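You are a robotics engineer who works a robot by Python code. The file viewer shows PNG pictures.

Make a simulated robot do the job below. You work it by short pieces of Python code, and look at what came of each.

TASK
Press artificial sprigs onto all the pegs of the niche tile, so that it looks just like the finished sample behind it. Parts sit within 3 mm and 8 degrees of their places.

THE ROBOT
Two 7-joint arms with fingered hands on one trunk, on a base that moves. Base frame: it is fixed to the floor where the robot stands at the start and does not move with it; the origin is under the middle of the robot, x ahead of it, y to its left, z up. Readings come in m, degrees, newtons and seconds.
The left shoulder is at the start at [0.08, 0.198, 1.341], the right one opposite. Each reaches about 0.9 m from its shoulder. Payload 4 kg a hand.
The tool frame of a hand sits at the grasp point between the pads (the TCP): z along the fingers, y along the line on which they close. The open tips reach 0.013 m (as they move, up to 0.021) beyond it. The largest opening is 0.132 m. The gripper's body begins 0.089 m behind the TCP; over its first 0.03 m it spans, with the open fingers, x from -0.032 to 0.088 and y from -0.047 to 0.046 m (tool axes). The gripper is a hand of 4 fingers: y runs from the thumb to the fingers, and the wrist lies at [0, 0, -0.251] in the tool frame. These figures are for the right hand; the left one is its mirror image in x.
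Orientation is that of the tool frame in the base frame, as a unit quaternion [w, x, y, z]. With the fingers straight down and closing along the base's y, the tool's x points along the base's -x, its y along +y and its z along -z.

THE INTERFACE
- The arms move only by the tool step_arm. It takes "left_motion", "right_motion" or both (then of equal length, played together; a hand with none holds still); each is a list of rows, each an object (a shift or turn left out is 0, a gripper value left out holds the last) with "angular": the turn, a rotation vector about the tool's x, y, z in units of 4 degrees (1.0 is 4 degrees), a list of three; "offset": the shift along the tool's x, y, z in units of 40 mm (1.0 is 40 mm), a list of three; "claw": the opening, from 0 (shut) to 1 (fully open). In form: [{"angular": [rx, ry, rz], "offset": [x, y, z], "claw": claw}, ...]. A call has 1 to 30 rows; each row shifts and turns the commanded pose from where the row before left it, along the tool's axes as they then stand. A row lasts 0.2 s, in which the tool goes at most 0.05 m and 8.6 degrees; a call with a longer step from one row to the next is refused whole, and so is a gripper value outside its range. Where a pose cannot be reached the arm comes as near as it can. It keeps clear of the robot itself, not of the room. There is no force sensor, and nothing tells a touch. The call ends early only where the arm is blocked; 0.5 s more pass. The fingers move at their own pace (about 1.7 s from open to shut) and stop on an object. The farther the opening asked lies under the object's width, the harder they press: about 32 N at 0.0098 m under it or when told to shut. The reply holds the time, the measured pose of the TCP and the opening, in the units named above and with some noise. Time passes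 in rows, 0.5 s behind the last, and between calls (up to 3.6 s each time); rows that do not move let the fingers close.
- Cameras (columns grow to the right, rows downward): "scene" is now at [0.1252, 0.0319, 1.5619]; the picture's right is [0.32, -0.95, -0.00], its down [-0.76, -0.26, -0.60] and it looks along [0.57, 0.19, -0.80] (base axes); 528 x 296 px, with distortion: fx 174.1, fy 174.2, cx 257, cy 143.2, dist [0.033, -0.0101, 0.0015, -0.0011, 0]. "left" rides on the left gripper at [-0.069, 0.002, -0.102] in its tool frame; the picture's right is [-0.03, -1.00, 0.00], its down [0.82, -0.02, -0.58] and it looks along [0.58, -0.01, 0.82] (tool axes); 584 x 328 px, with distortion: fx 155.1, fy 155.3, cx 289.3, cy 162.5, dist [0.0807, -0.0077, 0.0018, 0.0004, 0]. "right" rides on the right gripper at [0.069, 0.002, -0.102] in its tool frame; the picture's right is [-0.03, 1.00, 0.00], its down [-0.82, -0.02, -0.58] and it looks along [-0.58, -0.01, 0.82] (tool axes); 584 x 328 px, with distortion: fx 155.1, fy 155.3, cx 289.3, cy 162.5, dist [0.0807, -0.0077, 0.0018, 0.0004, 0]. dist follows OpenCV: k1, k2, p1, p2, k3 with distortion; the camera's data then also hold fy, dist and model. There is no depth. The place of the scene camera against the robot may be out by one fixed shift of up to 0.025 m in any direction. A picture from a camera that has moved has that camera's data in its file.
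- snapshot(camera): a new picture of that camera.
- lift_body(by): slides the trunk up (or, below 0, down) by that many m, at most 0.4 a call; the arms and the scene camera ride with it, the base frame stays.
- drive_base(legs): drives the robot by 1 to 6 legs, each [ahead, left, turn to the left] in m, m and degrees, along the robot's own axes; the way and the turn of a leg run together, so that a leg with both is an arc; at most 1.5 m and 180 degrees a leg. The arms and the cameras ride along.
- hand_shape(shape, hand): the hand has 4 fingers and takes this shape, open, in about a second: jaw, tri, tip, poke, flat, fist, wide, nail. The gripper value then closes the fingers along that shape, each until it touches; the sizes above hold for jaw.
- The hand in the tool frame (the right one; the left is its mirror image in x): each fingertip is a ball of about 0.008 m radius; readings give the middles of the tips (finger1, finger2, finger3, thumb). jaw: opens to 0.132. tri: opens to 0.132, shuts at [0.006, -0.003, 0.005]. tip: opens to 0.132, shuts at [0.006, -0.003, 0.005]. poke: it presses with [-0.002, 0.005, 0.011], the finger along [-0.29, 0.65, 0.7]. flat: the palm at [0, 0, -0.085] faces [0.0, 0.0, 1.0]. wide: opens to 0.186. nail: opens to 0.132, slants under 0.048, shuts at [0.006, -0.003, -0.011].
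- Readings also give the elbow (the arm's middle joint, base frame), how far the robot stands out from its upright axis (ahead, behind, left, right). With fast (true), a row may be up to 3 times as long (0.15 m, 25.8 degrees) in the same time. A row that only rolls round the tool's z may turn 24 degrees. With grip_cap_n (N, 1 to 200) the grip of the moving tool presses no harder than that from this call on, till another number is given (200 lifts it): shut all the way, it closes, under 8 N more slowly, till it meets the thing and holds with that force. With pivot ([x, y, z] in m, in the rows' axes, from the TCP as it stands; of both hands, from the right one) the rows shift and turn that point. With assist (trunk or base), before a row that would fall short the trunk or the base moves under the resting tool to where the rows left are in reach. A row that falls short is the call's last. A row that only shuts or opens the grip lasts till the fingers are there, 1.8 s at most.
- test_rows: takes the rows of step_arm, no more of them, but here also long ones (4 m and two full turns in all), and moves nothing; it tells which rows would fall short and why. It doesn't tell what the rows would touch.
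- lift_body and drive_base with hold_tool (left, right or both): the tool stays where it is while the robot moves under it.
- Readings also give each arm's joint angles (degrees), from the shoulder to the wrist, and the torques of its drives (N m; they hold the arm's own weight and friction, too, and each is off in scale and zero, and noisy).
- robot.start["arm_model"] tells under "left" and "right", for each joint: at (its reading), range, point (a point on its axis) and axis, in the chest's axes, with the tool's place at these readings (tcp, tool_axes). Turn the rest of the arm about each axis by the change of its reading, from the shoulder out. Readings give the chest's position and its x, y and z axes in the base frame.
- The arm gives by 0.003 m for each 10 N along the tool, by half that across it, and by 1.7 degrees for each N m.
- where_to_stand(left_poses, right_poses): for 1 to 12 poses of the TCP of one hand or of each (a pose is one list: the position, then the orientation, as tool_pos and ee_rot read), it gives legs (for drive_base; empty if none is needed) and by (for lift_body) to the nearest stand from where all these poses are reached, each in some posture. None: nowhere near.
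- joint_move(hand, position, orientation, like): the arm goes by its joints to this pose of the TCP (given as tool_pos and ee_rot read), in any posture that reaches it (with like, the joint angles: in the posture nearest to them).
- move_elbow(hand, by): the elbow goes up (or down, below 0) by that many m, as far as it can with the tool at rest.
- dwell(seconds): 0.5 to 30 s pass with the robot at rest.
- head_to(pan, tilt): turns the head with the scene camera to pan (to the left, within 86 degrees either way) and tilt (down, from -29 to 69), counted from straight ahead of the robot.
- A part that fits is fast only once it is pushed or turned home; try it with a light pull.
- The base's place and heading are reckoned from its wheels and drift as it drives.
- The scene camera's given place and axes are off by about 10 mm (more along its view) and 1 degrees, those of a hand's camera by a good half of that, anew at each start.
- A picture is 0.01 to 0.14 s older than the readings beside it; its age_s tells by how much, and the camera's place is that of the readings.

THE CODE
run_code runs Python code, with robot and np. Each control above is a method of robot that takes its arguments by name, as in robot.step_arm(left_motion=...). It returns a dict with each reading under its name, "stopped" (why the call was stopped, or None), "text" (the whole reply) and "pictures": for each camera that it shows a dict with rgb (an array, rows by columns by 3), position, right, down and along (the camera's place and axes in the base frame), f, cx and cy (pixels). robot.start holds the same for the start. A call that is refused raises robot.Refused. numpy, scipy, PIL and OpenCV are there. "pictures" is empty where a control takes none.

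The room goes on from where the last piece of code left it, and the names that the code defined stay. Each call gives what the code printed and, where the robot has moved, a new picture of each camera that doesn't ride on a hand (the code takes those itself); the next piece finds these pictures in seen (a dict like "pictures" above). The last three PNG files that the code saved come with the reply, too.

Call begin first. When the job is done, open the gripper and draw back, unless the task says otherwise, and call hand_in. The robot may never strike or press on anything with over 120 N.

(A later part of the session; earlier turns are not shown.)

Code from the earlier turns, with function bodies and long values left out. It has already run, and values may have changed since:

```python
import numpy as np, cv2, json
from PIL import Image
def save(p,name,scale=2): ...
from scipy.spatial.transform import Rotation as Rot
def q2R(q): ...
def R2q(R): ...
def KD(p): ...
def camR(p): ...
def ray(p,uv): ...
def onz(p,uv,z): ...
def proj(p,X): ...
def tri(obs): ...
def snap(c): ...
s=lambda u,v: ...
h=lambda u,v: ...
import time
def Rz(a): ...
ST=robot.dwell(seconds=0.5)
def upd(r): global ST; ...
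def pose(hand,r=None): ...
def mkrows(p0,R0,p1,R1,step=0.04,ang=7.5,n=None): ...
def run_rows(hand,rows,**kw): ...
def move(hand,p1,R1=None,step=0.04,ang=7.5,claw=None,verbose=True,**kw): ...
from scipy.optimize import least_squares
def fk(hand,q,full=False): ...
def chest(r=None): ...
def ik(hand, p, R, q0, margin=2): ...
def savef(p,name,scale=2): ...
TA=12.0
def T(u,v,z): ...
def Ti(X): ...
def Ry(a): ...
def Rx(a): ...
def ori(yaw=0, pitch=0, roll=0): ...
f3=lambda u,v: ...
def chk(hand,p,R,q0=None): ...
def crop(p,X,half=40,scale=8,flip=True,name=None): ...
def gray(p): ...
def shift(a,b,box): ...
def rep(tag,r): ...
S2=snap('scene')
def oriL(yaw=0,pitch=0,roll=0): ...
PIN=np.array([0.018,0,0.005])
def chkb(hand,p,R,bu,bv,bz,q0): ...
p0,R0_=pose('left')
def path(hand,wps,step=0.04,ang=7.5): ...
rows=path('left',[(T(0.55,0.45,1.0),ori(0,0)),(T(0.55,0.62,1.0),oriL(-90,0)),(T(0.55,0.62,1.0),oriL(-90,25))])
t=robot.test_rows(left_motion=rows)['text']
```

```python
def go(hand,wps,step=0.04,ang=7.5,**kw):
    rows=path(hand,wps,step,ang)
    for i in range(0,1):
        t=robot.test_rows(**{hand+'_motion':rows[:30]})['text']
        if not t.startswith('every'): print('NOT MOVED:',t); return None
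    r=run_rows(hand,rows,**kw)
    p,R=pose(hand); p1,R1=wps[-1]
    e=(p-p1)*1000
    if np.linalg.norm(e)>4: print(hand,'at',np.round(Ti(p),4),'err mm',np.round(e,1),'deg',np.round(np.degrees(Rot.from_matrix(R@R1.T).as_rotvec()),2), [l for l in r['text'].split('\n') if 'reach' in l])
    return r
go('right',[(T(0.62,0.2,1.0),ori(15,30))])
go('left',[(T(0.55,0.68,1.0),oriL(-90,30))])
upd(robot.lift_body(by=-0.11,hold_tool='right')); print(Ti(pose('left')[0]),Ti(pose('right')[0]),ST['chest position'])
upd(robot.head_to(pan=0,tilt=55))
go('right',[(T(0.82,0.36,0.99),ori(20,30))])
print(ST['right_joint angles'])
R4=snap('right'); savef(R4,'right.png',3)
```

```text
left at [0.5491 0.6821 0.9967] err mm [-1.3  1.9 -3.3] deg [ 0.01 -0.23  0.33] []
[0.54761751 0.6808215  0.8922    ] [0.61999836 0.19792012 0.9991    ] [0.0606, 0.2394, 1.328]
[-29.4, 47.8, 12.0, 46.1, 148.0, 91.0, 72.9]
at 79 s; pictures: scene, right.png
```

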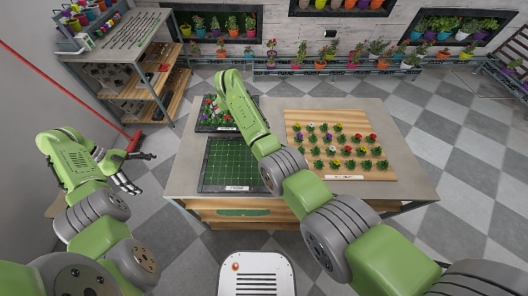

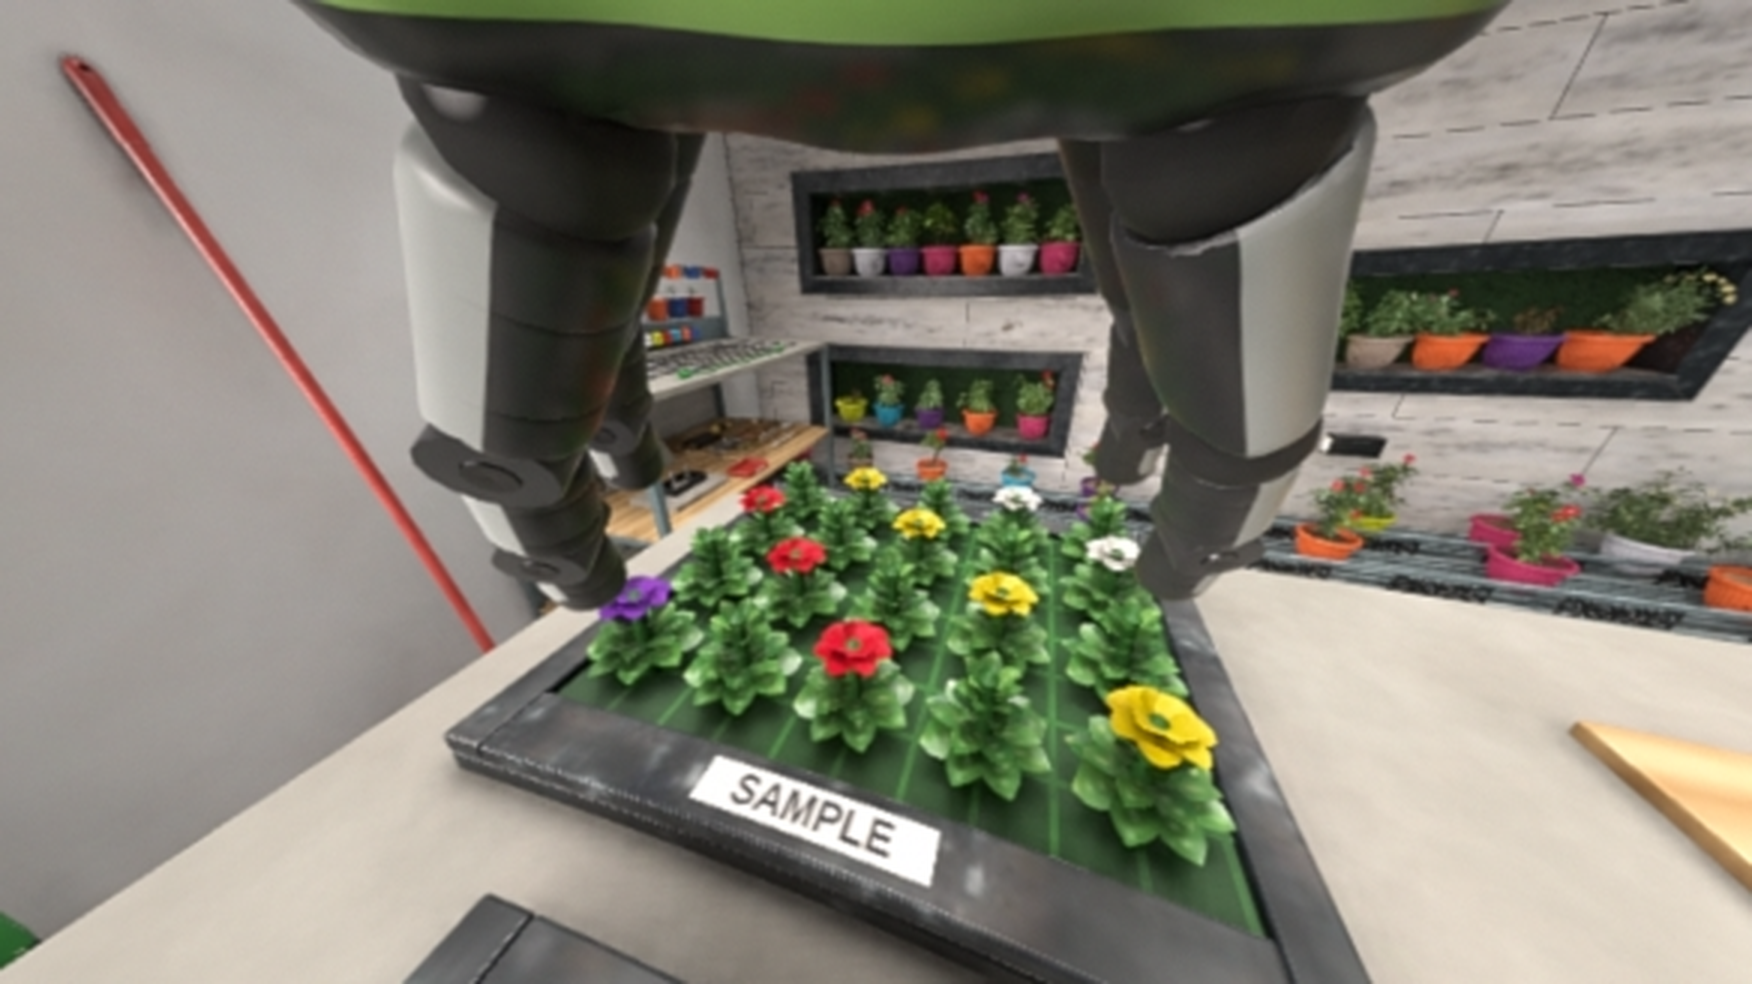

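```python
def shot(hand='right'):
    p=snap(hand); p['tp'],p['tR']=pose(hand); p['q']=list(ST[hand+'_joint angles']); p['hand']=hand
    return p
SAM=[shot()]
go('right',[(T(0.80,0.33,1.0),ori(0,20))]); SAM.append(shot())
CAL=[]
for u,v,z,yw,pt,rl in [(0.68,0.33,0.95,0,10,0),(0.66,0.30,0.92,30,20,0),(0.63,0.36,0.92,55,30,0),(0.70,0.38,0.91,20,40,0),(0.70,0.30,0.90,0,40,0),(0.66,0.23,0.90,-20,35,0),(0.62,0.30,0.93,-25,15,10),(0.60,0.30,0.93,0,0,0),(0.60,0.28,0.94,35,5,-12),(0.57,0.30,0.90,0,40,0),(0.63,0.3,0.90,10,45,0),(0.62,0.3,0.97,10,25,0)]:
    r=go('right',[(T(u,v,z),ori(yw,pt,rl))])
    if r is not None: CAL.append(shot())
print(len(CAL))
g=[c['rgb'][::-1,::-1] for c in CAL]
while len(g)%3: g.append(g[0]*0)
Image.fromarray(np.vstack([np.hstack(g[i:i+3]) for i in range(0,len(g),3)])).save('c.png')
```

```text
right at [0.6773 0.3319 0.9535] err mm [-3.   1.3  3.5] deg [-0.21 -0.29 -0.04] []
12
at 96 s; pictures: scene, c.png
```

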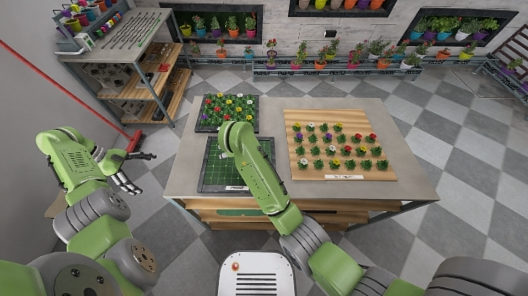

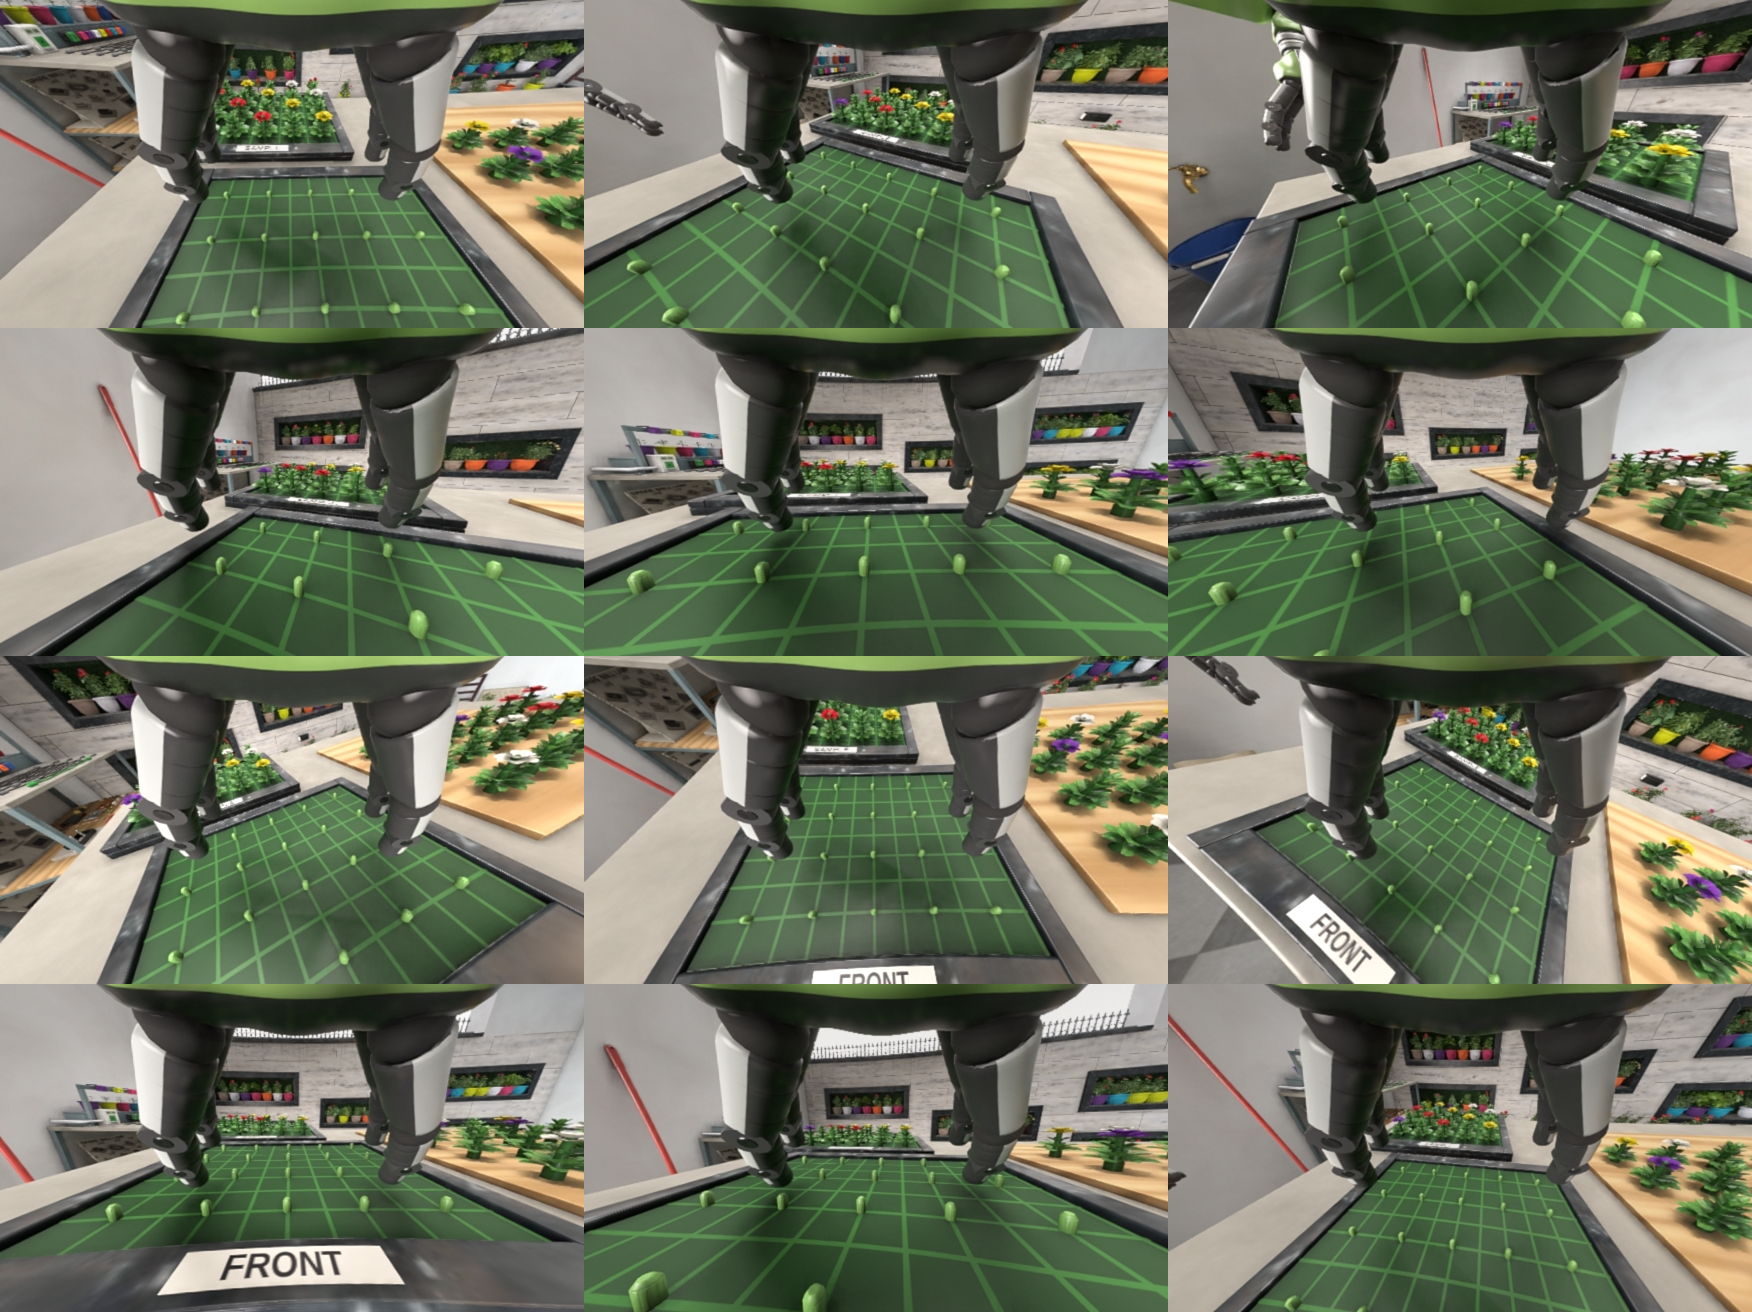

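```python
HE={}
def nominal_he(hand):
    cs=[c for c in (CAL if hand=='right' else CALL)]
    t=np.mean([c['tR'].T@(np.array(c['position'])-c['tp']) for c in cs],0)
    Rm=Rot.from_matrix([c['tR'].T@camR(c) for c in cs]).mean().as_matrix()
    return t,Rm
HE['right']=nominal_he('right'); HE0={'right':HE['right']}; print(HE['right'])
def camof(p,he=None,tp=None,tR=None):
    t,Rm=he or HE[p['hand']]
    tp=p['tp'] if tp is None else tp; tR=p['tR'] if tR is None else tR
    C=tR@Rm
    return dict(p,position=tp+tR@t,right=C[:,0],down=C[:,1],along=C[:,2])
def rect(c,u0,u1,v0,v1,z,res=0.0005):
    us=np.arange(u1,u0,-res); vs=np.arange(v1,v0,-res)
    U,V=np.meshgrid(us,vs,indexing='ij')
    X=np.c_[U.ravel(),V.ravel(),np.full(U.size,z)]@Rz(TA).T
    uv=proj(c,X); cc=(X-c['position'])@camR(c)
    bad=(cc[:,2]<0.01)|(np.hypot(cc[:,0],cc[:,1])>2.3*cc[:,2]); uv[bad]=-100
    return cv2.remap(c['rgb'],uv[:,0].reshape(U.shape).astype(np.float32),uv[:,1].reshape(U.shape).astype(np.float32),cv2.INTER_CUBIC)
g=[rect(camof(CAL[i]),0.48,0.78,0.14,0.48,0.858,0.0006) for i in [7,0,8,4,6,9]]
Image.fromarray(np.vstack([np.hstack(g[i:i+3]) for i in range(0,len(g),3)])).save('c.png'); print(g[0].shape)
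```

```text
(array([ 0.06815219,  0.00144955, -0.10252867]), array([[-2.46108414e-02, -8.16146678e-01, -5.77320453e-01],
       [ 9.99696837e-01, -2.05168119e-02, -1.36122882e-02],
       [-7.35151370e-04, -5.77480441e-01,  8.16404189e-01]]))
(501, 567, 3)
at 96 s; pictures: c.png
```

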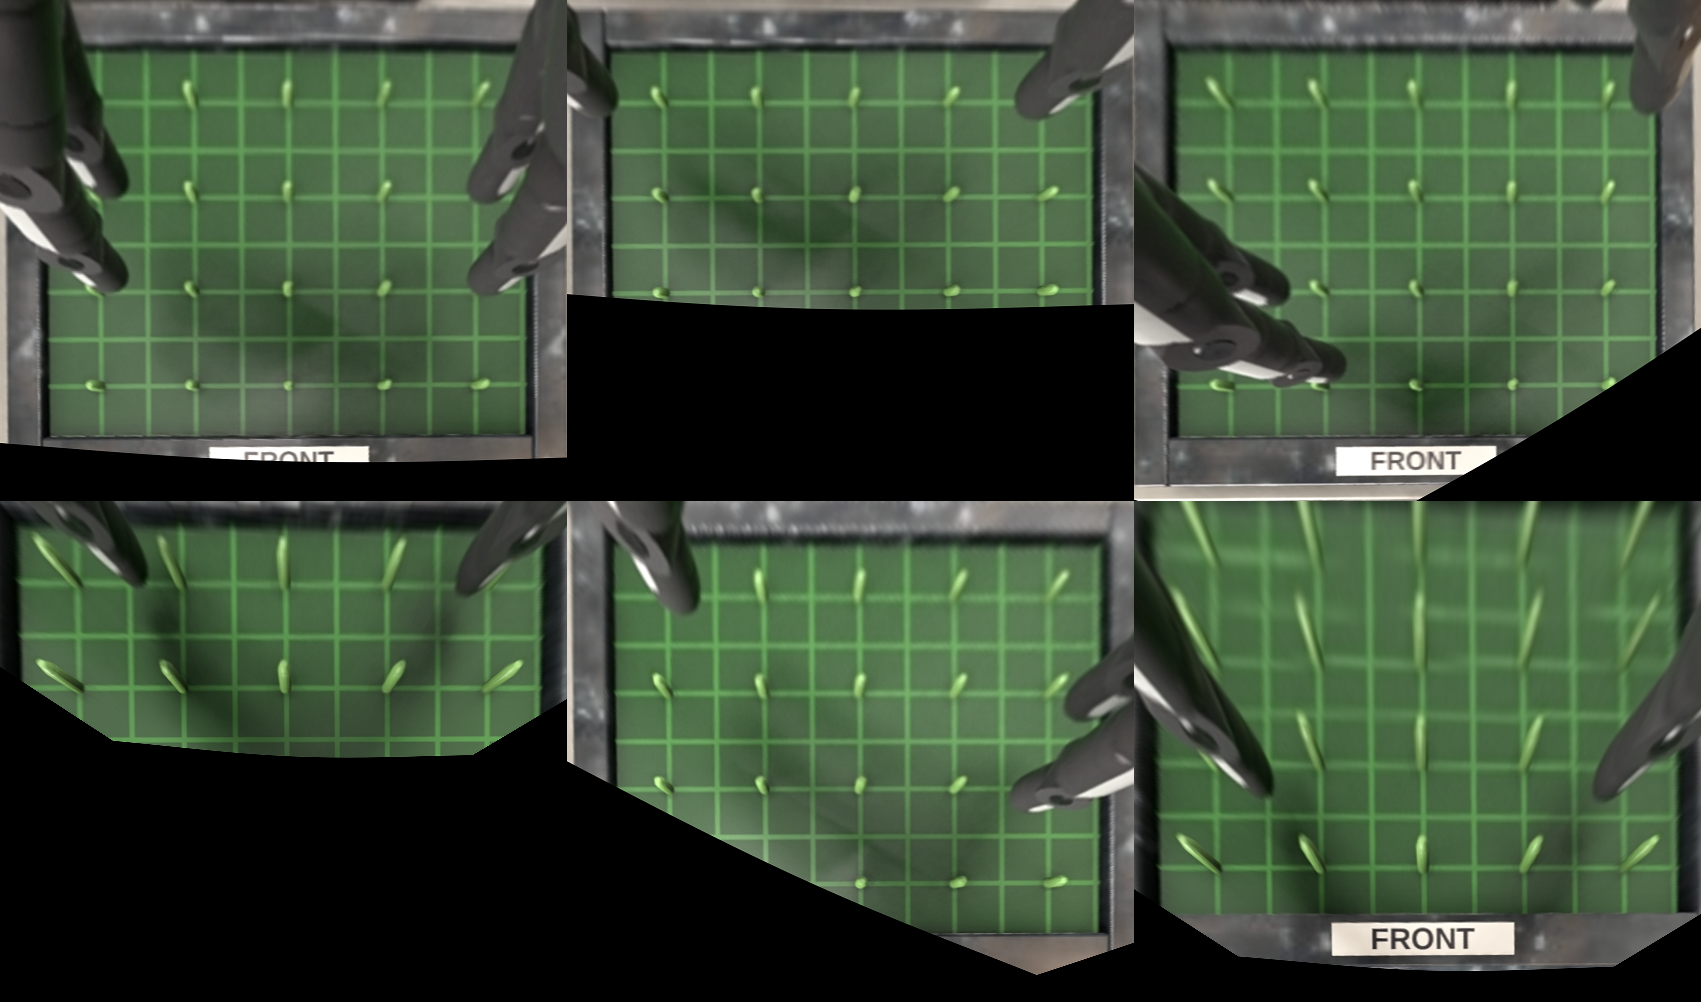

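```python
from scipy.ndimage import map_coordinates, gaussian_filter1d
TILE=dict(u=0.550,v=0.307,z=0.864,yaw=0.0,g=0.027,rx=0.,ry=0.)
def tileM(t):
    return T(t['u'],t['v'],t['z']), Rz(TA+t['yaw'])@Rx(t['rx'])@Ry(t['ry'])
def tile2w(ab,t=None,h=0.):
    # ab in grid-line units: a=0..6 front to back, b=+4..-4 left to right
    t=t or TILE; o,M=tileM(t); ab=np.array(ab,float).reshape(-1,2)
    return o+np.c_[ab*t['g'],np.full(len(ab),h)]@M.T
def w2tile(c,uv,t=None):
    t=t or TILE; o,M=tileM(t); d=ray(c,uv)@M; p=(np.array(c['position'])-o)@M
    k=-p[2]/d[:,2]; return (p+d*k[:,None])[:,:2]/t['g']
def samp(img,uv): return map_coordinates(img,[uv[:,1],uv[:,0]],order=1,cval=0)
def gridobs(c,t=None,win=0.25):
    t=t or TILE; rgb=c['rgb'].astype(float); G=rgb[...,1]; gr=(rgb[...,1]-0.5*(rgb[...,0]+rgb[...,2]))/(rgb[...,1]+1)
    obs=[]; s_=np.linspace(-win-0.12,win+0.12,61); al=np.linspace(-0.12,0.12,7)
    segs=[(0,a,b+f) for a in range(0,7) for b in range(-5,5) for f in(0.3,0.7) if abs(b+f)<4.8]+[(1,b,a+f) for b in range(-4,5) for a in range(-1,7) for f in(0.3,0.7) if -0.8<a+f<6.8]
    for ax,k,m in segs:
        S_,A_=np.meshgrid(k+s_,m+al,indexing='ij')
        ab=np.c_[S_.ravel(),A_.ravel()] if ax==0 else np.c_[A_.ravel(),S_.ravel()]
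        X=tile2w(ab,t); cc=(X-c['position'])@camR(c)
        if cc[:,2].min()<0.02 or (np.hypot(cc[:,0],cc[:,1])/cc[:,2]).max()>1.5: continue
        uv=proj(c,X)
        if uv[:,0].min()<2 or uv[:,0].max()>581 or uv[:,1].min()<2 or uv[:,1].max()>325: continue
        if samp(gr,uv).min()<0.10: continue
        U=uv.reshape(61,7,2); dl=U[30,-1]-U[30,0]; dl/=np.linalg.norm(dl); nn=np.array([-dl[1],dl[0]])
        ppu=abs((U[-1,3]-U[0,3])@nn)/(s_[-1]-s_[0])   # px per grid unit across the line
        if ppu<9: continue
        pr=samp(G,uv).reshape(61,7).mean(1); ds=s_[1]-s_[0]
        pr2=gaussian_filter1d(pr,0.03/ds)-gaussian_filter1d(pr,0.11/ds,mode='nearest')
        ok=np.abs(s_)<=win; i=np.argmax(np.where(ok,pr2,-1e9))
        if pr2[i]<4 or not(ok[i-1] and ok[i+1]): continue
        if pr.max()>np.median(pr)*1.75: continue
        d=0.5*(pr2[i-1]-pr2[i+1])/(pr2[i-1]-2*pr2[i]+pr2[i+1]); off=s_[i]+d*ds
        ab=[k+off,m] if ax==0 else [m,k+off]
        obs.append((ax,k,*proj(c,tile2w(ab,t))[0],ppu))
    return np.array(obs).reshape(-1,5)
def gridres(c,o,t=None):
    ab=w2tile(c,o[:,2:4],t); return (np.where(o[:,0]==0,ab[:,0],ab[:,1])-o[:,1])*o[:,4]
def pert(c,x):
    C=Rot.from_rotvec(np.radians(x[3:6])).as_matrix()@camR(c)
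    return dict(c,position=np.array(c['position'])+np.array(x[:3])/1000,right=C[:,0],down=C[:,1],along=C[:,2])
def fitcam(c,t=None,wins=(0.33,0.2,0.12),sp=5.,sr=1.):
    x=np.zeros(6)
    for w in wins:
        o=gridobs(pert(c,x),t,w)
        if len(o)<8: return None
        s=least_squares(lambda x:np.r_[gridres(pert(c,x),o,t)/0.3,x[:3]/sp,x[3:]/sr],x,loss='soft_l1' if w>0.25 else 'cauchy',diff_step=None,x_scale=1.0,method='trf',jac='3-point'); x=s.x
    r=gridres(pert(c,x),o,t); return pert(c,x),x,o,r
t0=time.time()
for i,c in enumerate(CAL):
    f=fitcam(camof(c)); c['o']=f[2][np.abs(f[3])<0.7]; print(i,np.round(f[1],2),len(f[2]),len(c['o']),np.round(np.median(np.abs(f[3])),2))
print(time.time()-t0)
```

```text
0 [ 0.75  0.1  -2.48 -0.56  0.2  -0.42] 174 172 0.09
1 [-0.52 -0.74 -1.36 -0.5  -0.3  -0.61] 191 187 0.1
2 [ 3.48 -2.61 -2.   -0.39 -0.37 -0.43] 158 152 0.08
3 [ 0.76 -0.45 -2.75 -0.57 -0.23 -0.84] 83 83 0.09
4 [ 0.41  0.59 -2.27 -0.53  0.26 -0.48] 123 120 0.08
5 [-0.05  4.93 -1.8  -0.59  0.4  -0.58] 128 122 0.09
6 [ 0.99  3.47 -1.26 -0.52  0.33 -0.34] 228 225 0.07
7 [ 2.16  2.44 -0.58 -0.48  0.21 -0.27] 249 247 0.07
8 [ 1.66  2.38 -0.19 -0.54 -0.02 -0.28] 241 238 0.06
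9 [ 1.96  3.06 -2.87 -0.51  0.03 -0.6 ] 179 171 0.08
10 [ 0.47  1.73 -2.78 -0.64 -0.03 -0.71] 166 160 0.08
11 [ 0.26  2.44 -3.06 -0.54 -0.05 -0.51] 226 221 0.07
14.312053442001343
at 96 s; pictures: none, as the robot has not moved
```

```python
def he_from(x,hand='right'):
    t,Rm=HE0[hand]; return t+np.array(x[:3])/1000, Rot.from_rotvec(np.radians(x[3:6])).as_matrix()@Rm
def tile_from(y): return dict(u=0.55+y[0]/1000,v=0.307+y[1]/1000,z=0.864+y[2]/1000,yaw=y[3],g=0.027+y[4]/1000,rx=y[5],ry=y[6])
def BA(cs,sp=0.6,sr=0.12):
    def f(x):
        he=he_from(x[:6]); t=tile_from(x[6:13]); out=[x[:3]/6,x[3:6]/1,x[11:13]/0.1]
        for i,c in enumerate(cs):
            d=x[13+6*i:19+6*i]
            cc=camof(c,he,c['tp']+d[:3]/1000,Rot.from_rotvec(np.radians(d[3:])).as_matrix()@c['tR'])
            out+= [gridres(cc,c['o'],t)/0.25,d[:3]/sp,d[3:]/sr]
        return np.concatenate(out)
    s=least_squares(f,np.zeros(13+6*len(cs)),loss='soft_l1'); 
    cov=np.linalg.inv(s.jac.T@s.jac)
    return s.x,np.sqrt(np.diag(cov))
t0=time.time()
x,sd=BA(CAL); np.set_printoptions(suppress=True,linewidth=160)
print(np.round(x[:13],2),np.round(sd[:13],2)); D=x[13:].reshape(-1,6); print(np.round(np.c_[D[:,:3]@Rz(TA),D[:,3:]@Rz(TA)],2))
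HE['right']=he_from(x[:6]); TILE=tile_from(x[6:13]); print(TILE,time.time()-t0)
```

```text
[ 4.86  0.08 -3.84  0.42  0.2  -0.42 -6.7  -1.62  0.8   0.69  0.56 -0.02 -0.03] [0.66 0.64 0.88 0.09 0.08 0.13 0.6  0.63 0.92 0.13 0.11 0.07 0.07]
[[-0.19 -0.81 -1.03 -0.03  0.05 -0.06]
 [-0.73 -0.49  0.33  0.   -0.11 -0.16]
 [ 0.37 -0.35  0.15  0.03  0.03  0.11]
 [ 0.36  0.65  0.1   0.01 -0.09 -0.18]
 [ 0.64 -0.53 -0.12  0.1   0.12  0.15]
 [ 0.43  0.43  0.2  -0.03  0.08  0.02]
 [-0.41 -0.08  0.   -0.04  0.06  0.03]
 [ 0.24 -0.   -0.23 -0.02  0.06 -0.01]
 [ 0.03  1.37  0.68 -0.01  0.07  0.08]
 [ 0.1  -0.18 -0.26  0.08 -0.1   0.04]
 [-0.27 -0.07 -0.04 -0.03 -0.03 -0.02]
 [-0.42  0.85 -0.04  0.03 -0.05 -0.01]]
{'u': np.float64(0.54330120991936), 'v': np.float64(0.3053751301880975), 'z': np.float64(0.8648013215883866), 'yaw': np.float64(0.6936185098825689), 'g': np.float64(0.027560893371250065), 'rx': np.float64(-0.015760816712129623), 'ry': np.float64(-0.03174762863481183)} 14.904263973236084
at 96 s; pictures: none, as the robot has not moved
```

```python
BRD=[]
for u,v,z,yw,pt,rl in [(0.63,0.10,0.97,-10,10,0),(0.68,-0.03,0.95,0,0,0),(0.74,-0.06,0.95,0,-10,0),(0.70,-0.18,0.95,-20,0,0),(0.64,-0.27,0.95,-30,0,0),(0.60,-0.24,0.94,-30,25,0),(0.60,-0.12,0.94,-15,30,0),(0.58,-0.03,0.93,-5,35,0)]:
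    r=go('right',[(T(u,v,z),ori(yw,pt,rl))])
    if r is not None: BRD.append(shot())
print(len(BRD))
g=[rect(camof(c),0.56,0.88,-0.36,0.08,0.868,0.00055) for c in BRD[1:5]]
Image.fromarray(np.vstack([np.hstack(g[i:i+2]) for i in range(0,len(g),2)])).save('c.png'); print(g[0].shape)
g=[rect(camof(c),0.80,1.08,0.22,0.56,0.885,0.0005) for c in SAM]
Image.fromarray(np.hstack(g)).save('d.png')
```

```text
8
(582, 800, 3)
at 107 s; pictures: scene, c.png, d.png
```

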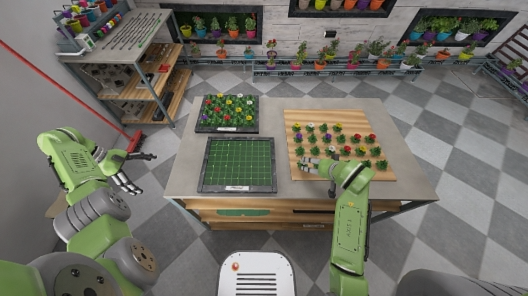

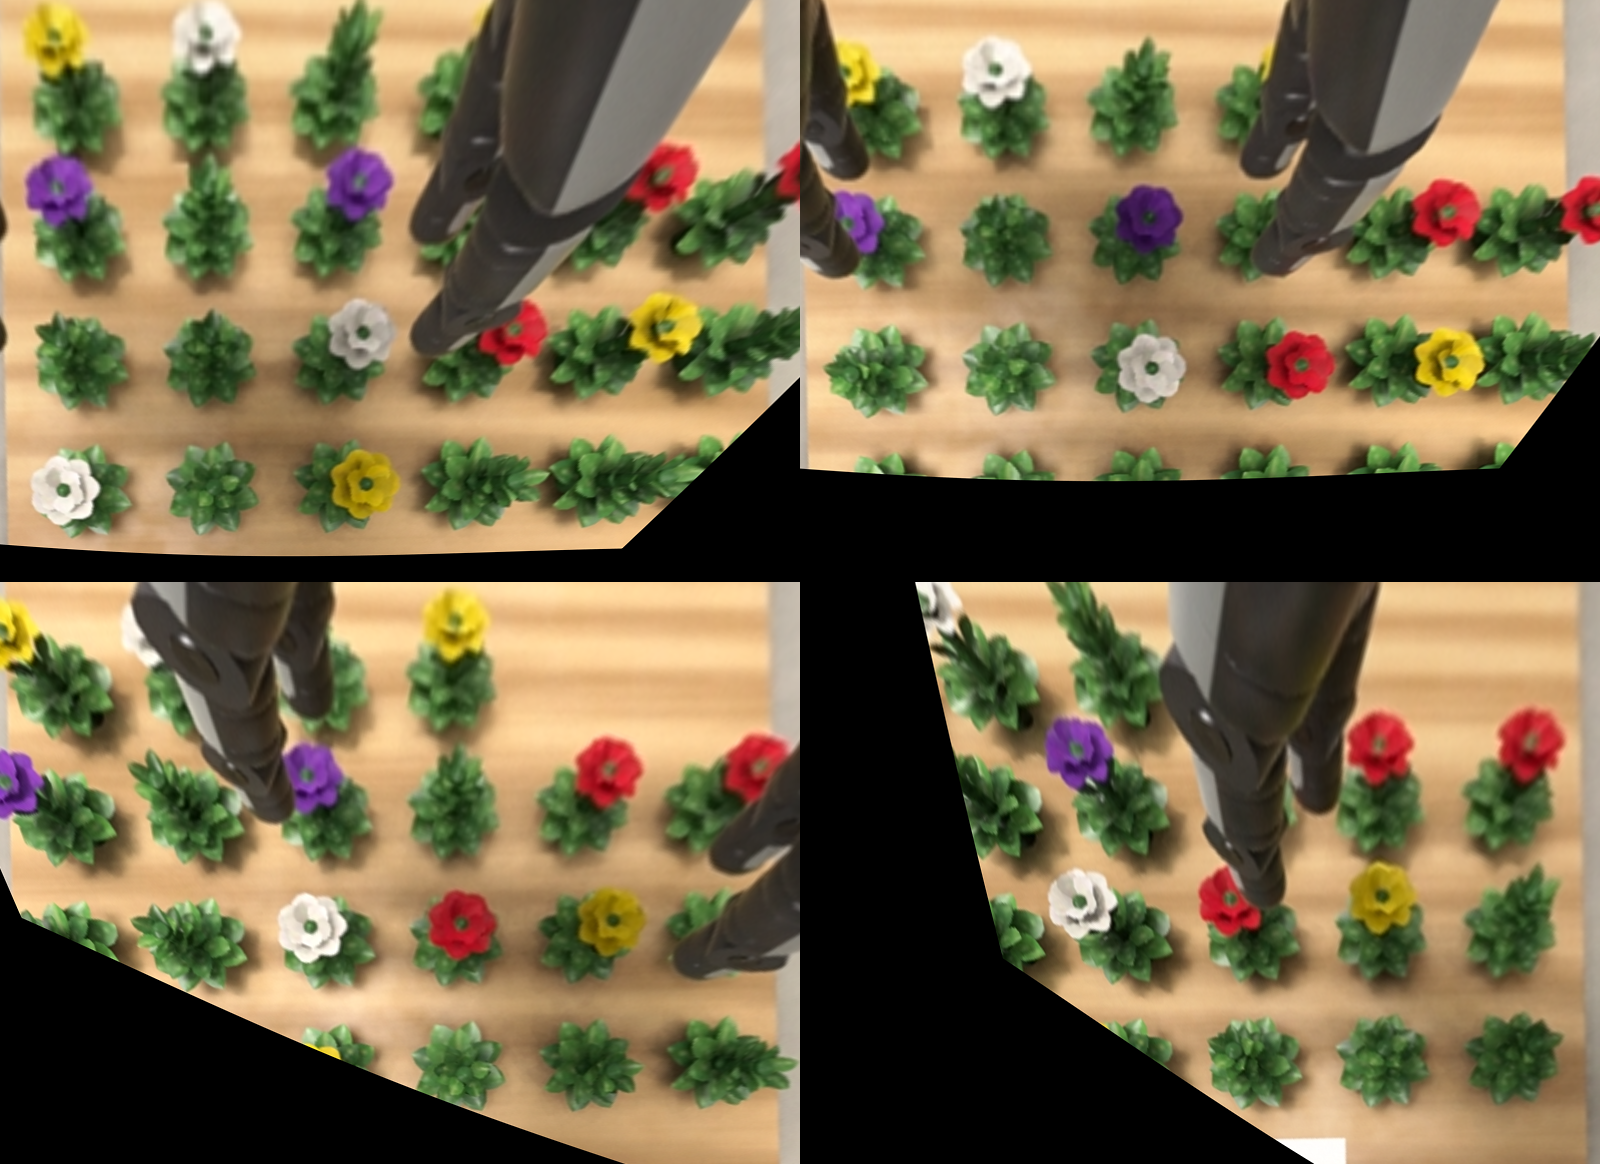

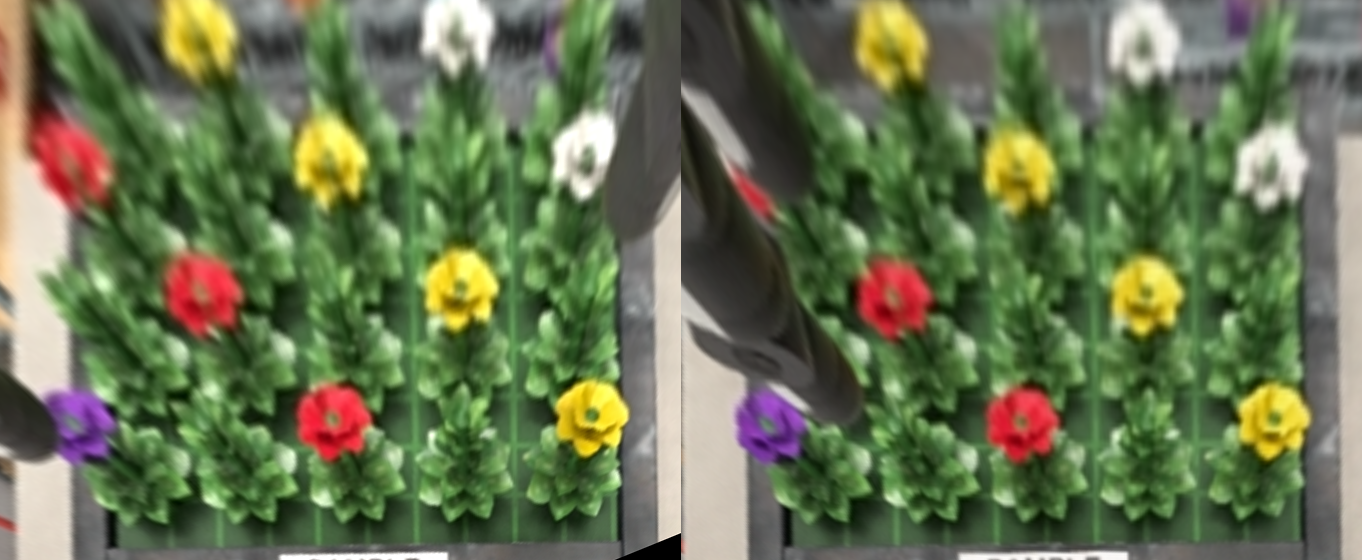

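```python
KIND={(0,0):'W',(0,1):'G',(0,2):'Y',(0,3):'G',(0,4):'G',(0,5):'G',(1,0):'G',(1,1):'G',(1,2):'W',(1,3):'R',(1,4):'Y',(1,5):'G',
      (2,0):'P',(2,1):'G',(2,2):'P',(2,3):'G',(2,4):'R',(2,5):'R',(3,0):'Y',(3,1):'W',(3,2):'G',(3,3):'Y'}
WANT=['PGRGY','GRGYG','RGYGW','GYGWG']
SP={k:np.array([0.612+0.07*k[0],0.034-0.0705*k[1]]) for k in KIND}
def best_view(k,cs,z=0.866):
    X=T(*SP[k],z); best=[]
    for c in cs:
        cc=camof(c); d=X-cc['position']; ang=np.degrees(np.arctan2(np.hypot(d[0],d[1]),-d[2])); uv=proj(cc,[X+[a,b,0] for a in(-.02,.02) for b in(-.02,.02)])
        if uv[:,0].min()<0 or uv[:,0].max()>583 or uv[:,1].min()<0 or uv[:,1].max()>327: continue
        best.append((ang,cc))
    return sorted(best,key=lambda t:t[0])
rowsim=[];rowsim2=[]
for i in range(4):
    r_=[];r2=[]
    for j in range(6):
        if (i,j) not in KIND: r_.append(np.zeros((240,240,3),np.uint8)); continue
        ang,cc=best_view((i,j),BRD)[0]; u,v=SP[(i,j)]
        z=0.866 if KIND[(i,j)]=='G' else 0.897
        im=rect(cc,u-0.03,u+0.03,v-0.03,v+0.03,z,0.00025)[:240,:240].copy()
        cv2.putText(im,'%d'%ang,(3,15),0,0.5,(0,0,255)); cv2.drawMarker(im,(120,120),(255,0,255),0,8)
        r_.append(im)
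    rowsim.append(np.hstack(r_))
Image.fromarray(np.vstack(rowsim[::-1])).save('c.png')
```

```text
at 107 s; pictures: c.png
```

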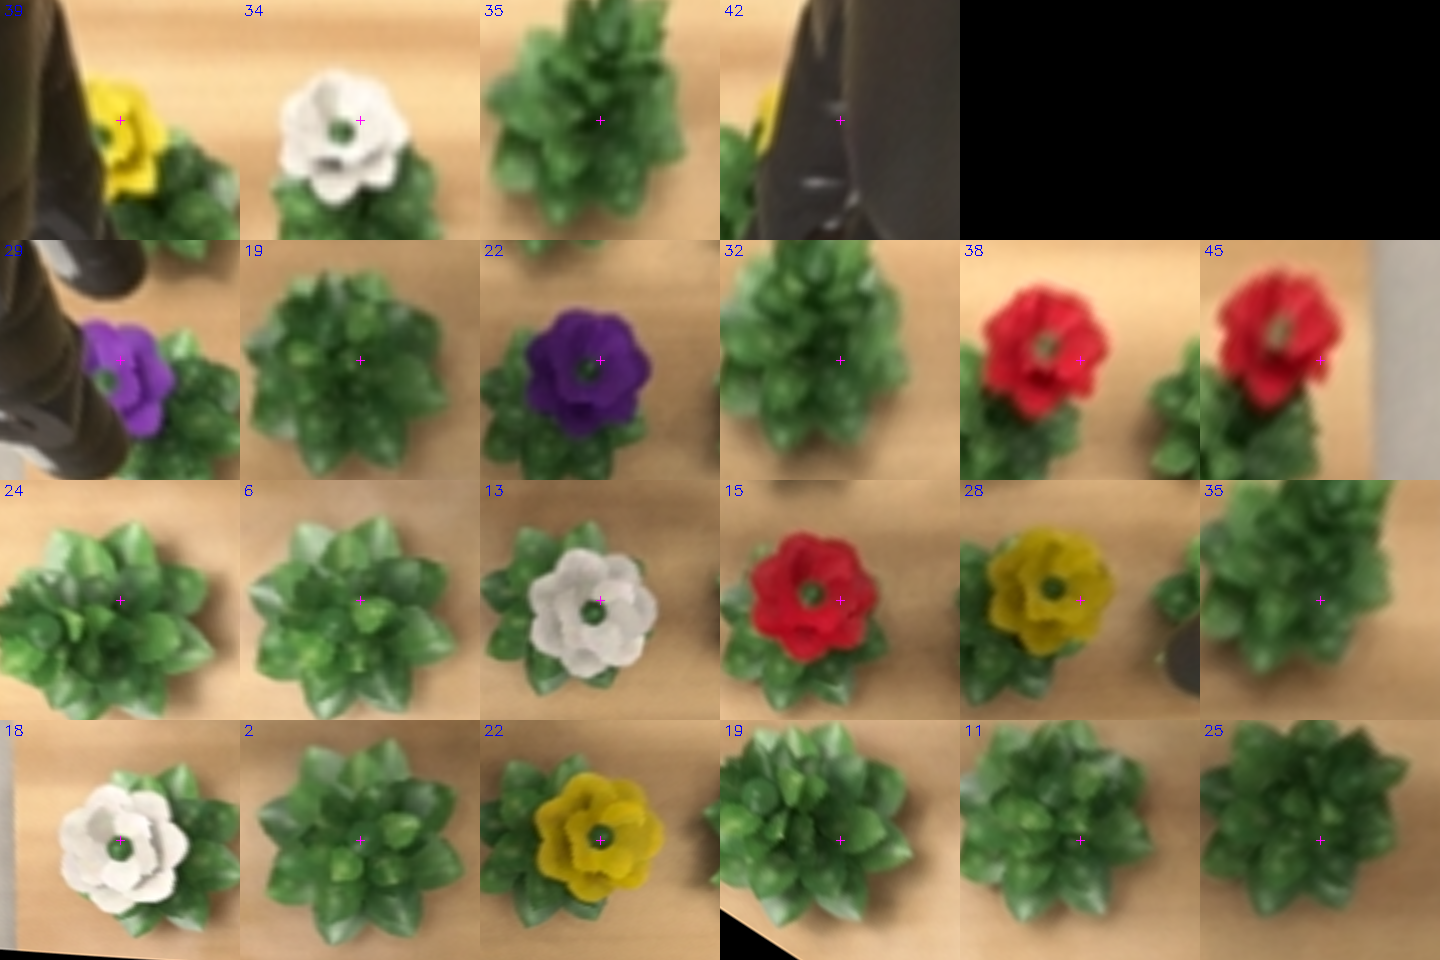

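```python
g=[]
for c,k in [(BRD[7],(0,0)),(BRD[7],(0,1)),(BRD[7],(0,2)),(BRD[7],(1,1)),(BRD[7],(1,2))]:
    cc=camof(c); X=T(*SP[k],0.848); d=X-cc['position']; print(k,np.degrees(np.arctan2(-d[2],np.hypot(d[0],d[1]))))
    g.append(np.array(crop(cc,X+[0,0,0.02],32,5)))
Image.fromarray(np.hstack(g)).save('c.png')
c0,C0=chest(); print(Ti(c0))
def feas(u,v,z,pt,bz,yaws=range(-50,31,10)):
    ok=[]
    for yw in yaws:
        R=ori(yw,pt); c=np.array([c0[0],c0[1],bz]); 
        q,e=ik('right',C0.T@(T(u,v,z)-R@PIN-c),C0.T@R,[0,0,30,80,150,90,70],margin=3)
        if e<1: ok.append(yw)
    return (ok[0],ok[-1]) if ok else None
for bz in [1.22,1.32]:
  for pt in [30,40]:
    print(bz,pt,[feas(*SP[k],0.88,pt,bz) for k in [(0,0),(0,2),(0,5),(2,5),(3,3),(3,0)]],[feas(u,v,0.90,pt,bz) for u,v in [(0.543,0.195),(0.543,0.415),(0.708,0.415),(0.708,0.195)]])
```

```text
(0, 0) 38.377808313481765
(0, 1) 39.747458017013216
(0, 2) 35.94403181663426
(1, 1) 29.802919414135356
(1, 2) 28.110493369642814
[0.10790769 0.2195627  1.3312    ]
1.22 30 [(-50, 30), (-50, 30), (-50, 30), (-50, -10), (-50, 0), (-50, 30)] [(-50, 30), (-50, 30), (-40, 30), (-50, 30)]
1.22 40 [(-50, 30), (-50, 10), (-50, -20), (-50, -20), (-50, -10), (-50, 10)] [(-50, 30), (-50, 30), (-40, 30), (-50, 30)]
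1.32 30 [(-50, 30), (-50, 30), (-50, -20), (-50, -30), (-50, -10), (-50, 10)] [(-50, 30), (-50, 30), (-30, 30), (-50, 30)]
1.32 40 [(-50, 10), (-50, -10), (-50, -40), (-50, -30), (-50, -20), (-50, 0)] [(-50, 30), (-50, 30), (-30, 30), (-50, 20)]
at 107 s; pictures: c.png
```

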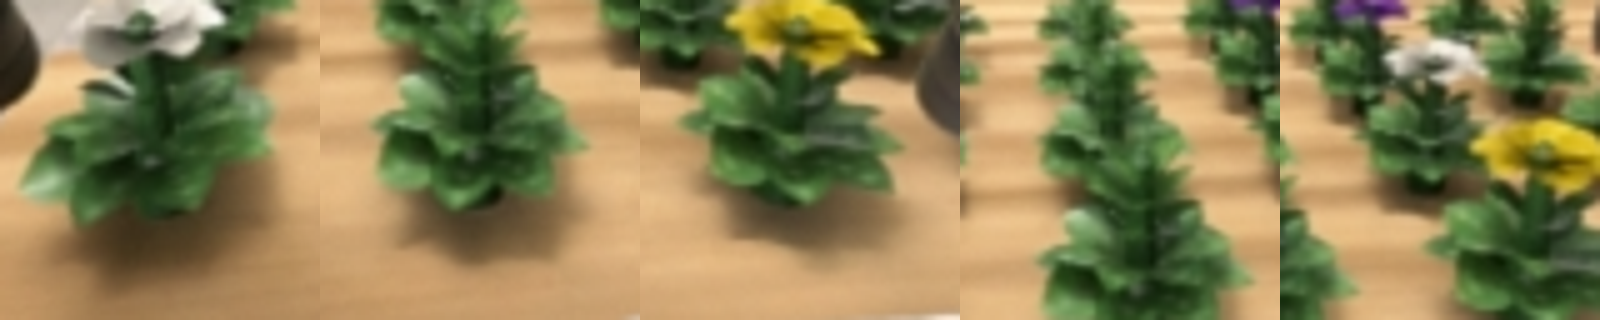

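```python
go('left',[(T(0.55,0.70,1.0),oriL(-90,30))])
go('right',[(T(0.55,-0.03,1.0),ori(-10,35))])
upd(robot.lift_body(by=1.25-ST['chest position'][2],hold_tool='right')); print(ST['chest position'],Ti(pose('left')[0]))
LOW=[]
for u,v,z,yw,pt in [(0.55,0.0,0.915,-5,40),(0.55,-0.07,0.91,-10,40),(0.55,-0.14,0.91,-15,40),(0.55,-0.21,0.91,-20,40),(0.55,-0.28,0.91,-25,40)]:
    r=go('right',[(T(u,v,z),ori(yw,pt))])
    if r is not None: LOW.append(shot())
g=[]
for c in LOW:
    cc=camof(c); im=cv2.resize(c['rgb'],None,fx=3,fy=3,interpolation=cv2.INTER_CUBIC)
    for k in SP:
        uv=proj(cc,T(*SP[k],0.848))[0]; cv2.circle(im,(int(uv[0]*3+1),int(uv[1]*3+1)),2,(255,0,255),-1)
    for t in ST['right_fingertips']:
        t=np.array([np.sign(t[0])*0.018,np.sign(t[1])*0.074,0.005]); X=c['tp']+c['tR']@t; d=X-cc['position']; d/=np.linalg.norm(d); a=np.cross(d,[0,0,1]);a/=np.linalg.norm(a);b=np.cross(d,a)
        th=np.linspace(0,6.283,24); uv=proj(cc,X+0.008*(np.outer(np.cos(th),a)+np.outer(np.sin(th),b)))
        for w in uv: cv2.circle(im,(int(w[0]*3+1),int(w[1]*3+1)),1,(0,255,255),-1)
    g.append(im[::-1,::-1][380:720,100:1650])
Image.fromarray(np.vstack(g[::2])).save('c.png')
```

```text
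[0.0587, 0.237, 1.304] [0.55000893 0.70024883 0.9596    ]
at 118 s; pictures: scene, c.png
```

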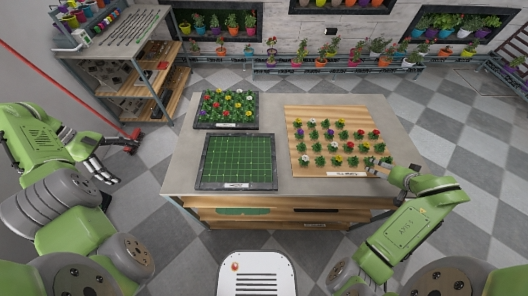

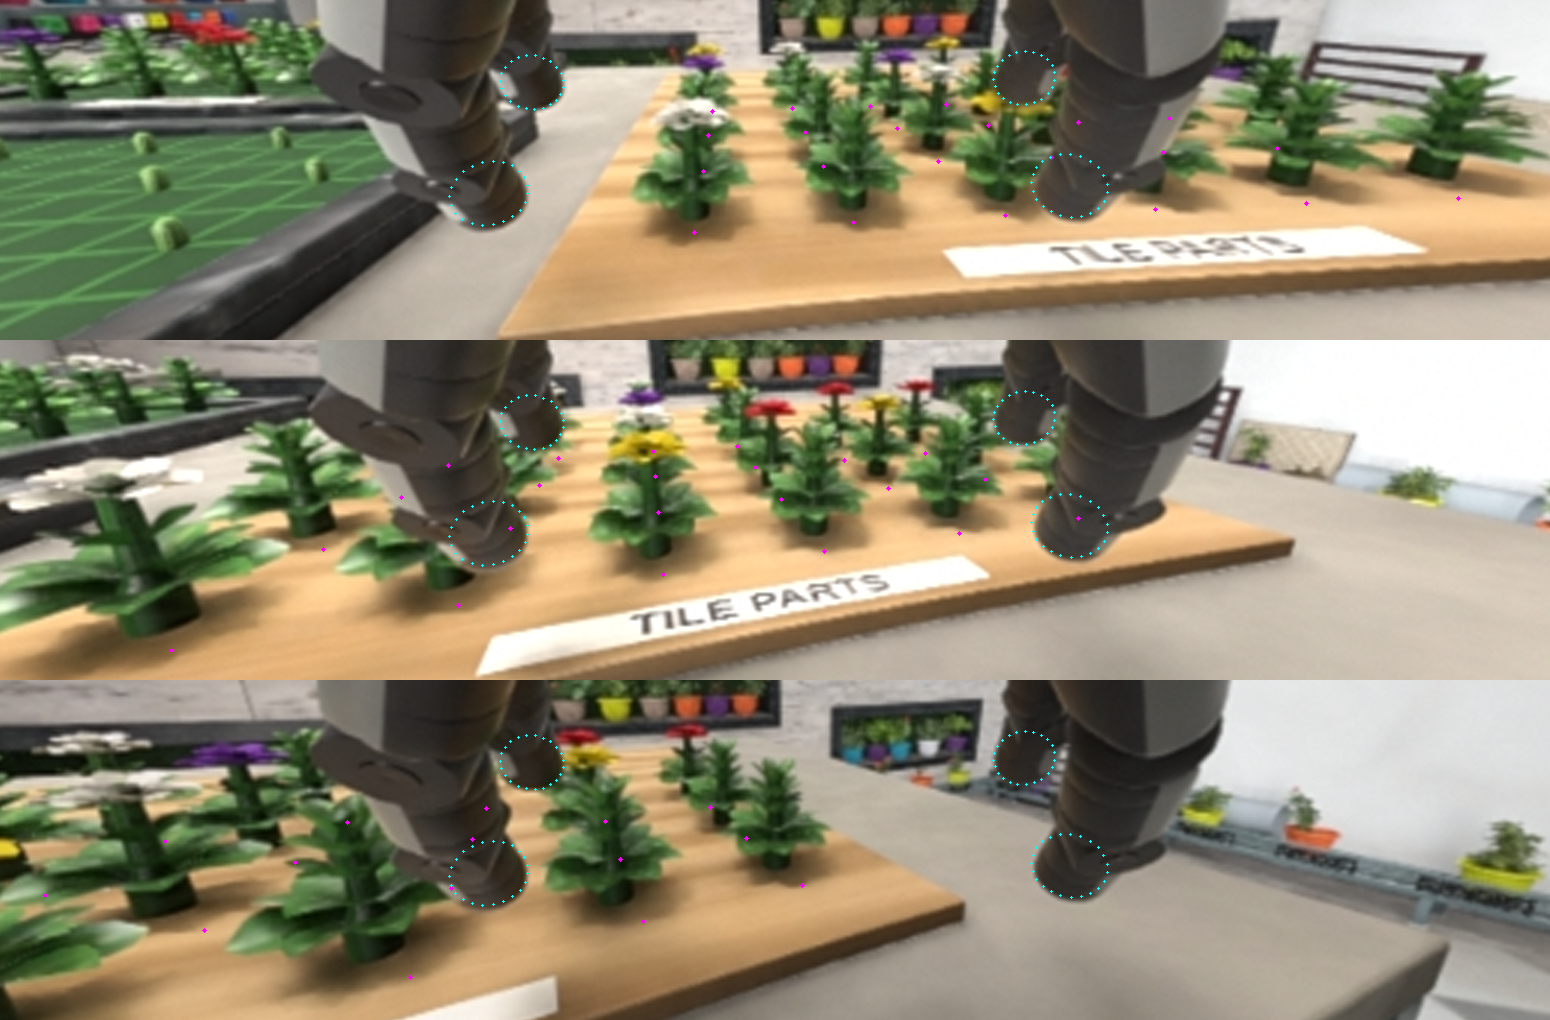

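```python
def contour(c,X,r,ax=np.array([0,0,1.]),hs=(0.002,0.004,0.006),arc=(-60,-40,-20,0,20,40,60)):
    # outline points of a standing cylinder (bottom centre X) and outward picture normals
    d=c['position']-X; d=d-ax*(d@ax); d/=np.linalg.norm(d); l=np.cross(ax,d); P=[];Tn=[];O=[]
    for h_ in hs:
        for sg in(-1,1): P.append(X+sg*r*l+ax*h_);Tn.append(ax);O.append(sg*l)
    for a in np.radians(arc):
        o=np.cos(a)*d+np.sin(a)*l; P.append(X+r*o);Tn.append(-np.sin(a)*d+np.cos(a)*l);O.append(o-ax)
    P=np.array(P);uv=proj(c,P);t=proj(c,P+1e-4*np.array(Tn))-uv;o=proj(c,P+1e-4*np.array(O))-uv
    n=np.c_[-t[:,1],t[:,0]];n/=np.linalg.norm(n,axis=1,keepdims=True);n*=np.sign((n*o).sum(1))[:,None]
    return uv,n
def sleeve_edges(c,X,r,W=4):
    rgb=c['rgb'].astype(float); Rr=rgb[...,0]; RG=rgb[...,0]-rgb[...,1]
    uv,n=contour(c,X,r); out=[]; s_=np.arange(-W-2.5,W+2.51,0.25)
    if uv[:,0].min()<8 or uv[:,0].max()>575 or uv[:,1].min()<8 or uv[:,1].max()>319: return out
    for i in range(len(uv)):
        L=uv[i]+np.outer(s_,n[i]); pr=samp(Rr,L); rg=samp(RG,L); d=np.gradient(gaussian_filter1d(pr,2))
        j=np.argmax(np.where(np.abs(s_)<=W,d,-1e9))
        if j-9<0 or j+9>=len(s_): continue
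        if pr[j-8]<45 and rg[j-8]<-6 and rg[j+9]>14 and pr[j+9]>70:
            dd=0.5*(d[j-1]-d[j+1])/(d[j-1]-2*d[j]+d[j+1]-1e-9); out.append((i,uv[i]+(s_[j]+np.clip(dd,-1,1)*0.25)*n[i]))
    return out
# seed from the flower centres
def flower_obs(c,X):
    rgb=c['rgb'].astype(float); uv=proj(c,X)[0]; u,v=int(round(uv[0])),int(round(uv[1]))
    if not(12<u<571 and 12<v<315): return None
    w=rgb[v-10:v+11,u-10:u+11]; g=(w[...,1]-np.maximum(w[...,0],w[...,2]))/(w.max(2)+10)
    from scipy import ndimage as ni
    lab,n=ni.label(g>0.06); best=None
    for l in range(1,n+1):
        m=lab==l
        if m[0].any() or m[-1].any() or m[:,0].any() or m[:,-1].any() or m.sum()<4: continue
        wg=np.clip(g+0.05,0,None)*ni.binary_dilation(m); yy,xx=ni.center_of_mass(wg)
        if best is None or m.sum()>best[0]: best=(m.sum(),np.array([u-10+xx,v-10+yy]))
    return None if best is None else best[1]
FL={}
for k in KIND:
    if KIND[k]=='G': continue
    obs=[]
    for c in BRD:
        cc=camof(c); o=flower_obs(cc,T(*(SP[k]+[0.001*k[1]-0.001*k[0],0.002*k[1]]),0.902))
        if o is not None: obs.append((cc,o))
    while len(obs)>=2:
        X,e=tri(obs); en=np.linalg.norm(e,axis=1)
        if en.max()<1.5: FL[k]=Ti(X); print(k,KIND[k],np.round(Ti(X)*1000,1),len(obs),en.max().round(1)); break
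        obs.pop(int(np.argmax(en)))
```

```text
(0, 0) W [609.7  32.3 901.9] 4 1.4
(0, 2) Y [ 612.8 -103.9  902.1] 3 0.9
(1, 2) W [ 679.4 -102.5  905. ] 3 0.7
(1, 3) R [ 681.2 -170.5  903.9] 3 1.2
(1, 4) Y [ 683.6 -238.8  902. ] 3 0.3
(2, 2) P [ 747.  -100.9  903.3] 3 1.1
(3, 1) W [813.1 -32.2 903.9] 3 0.9
at 118 s; pictures: none, as the robot has not moved
```

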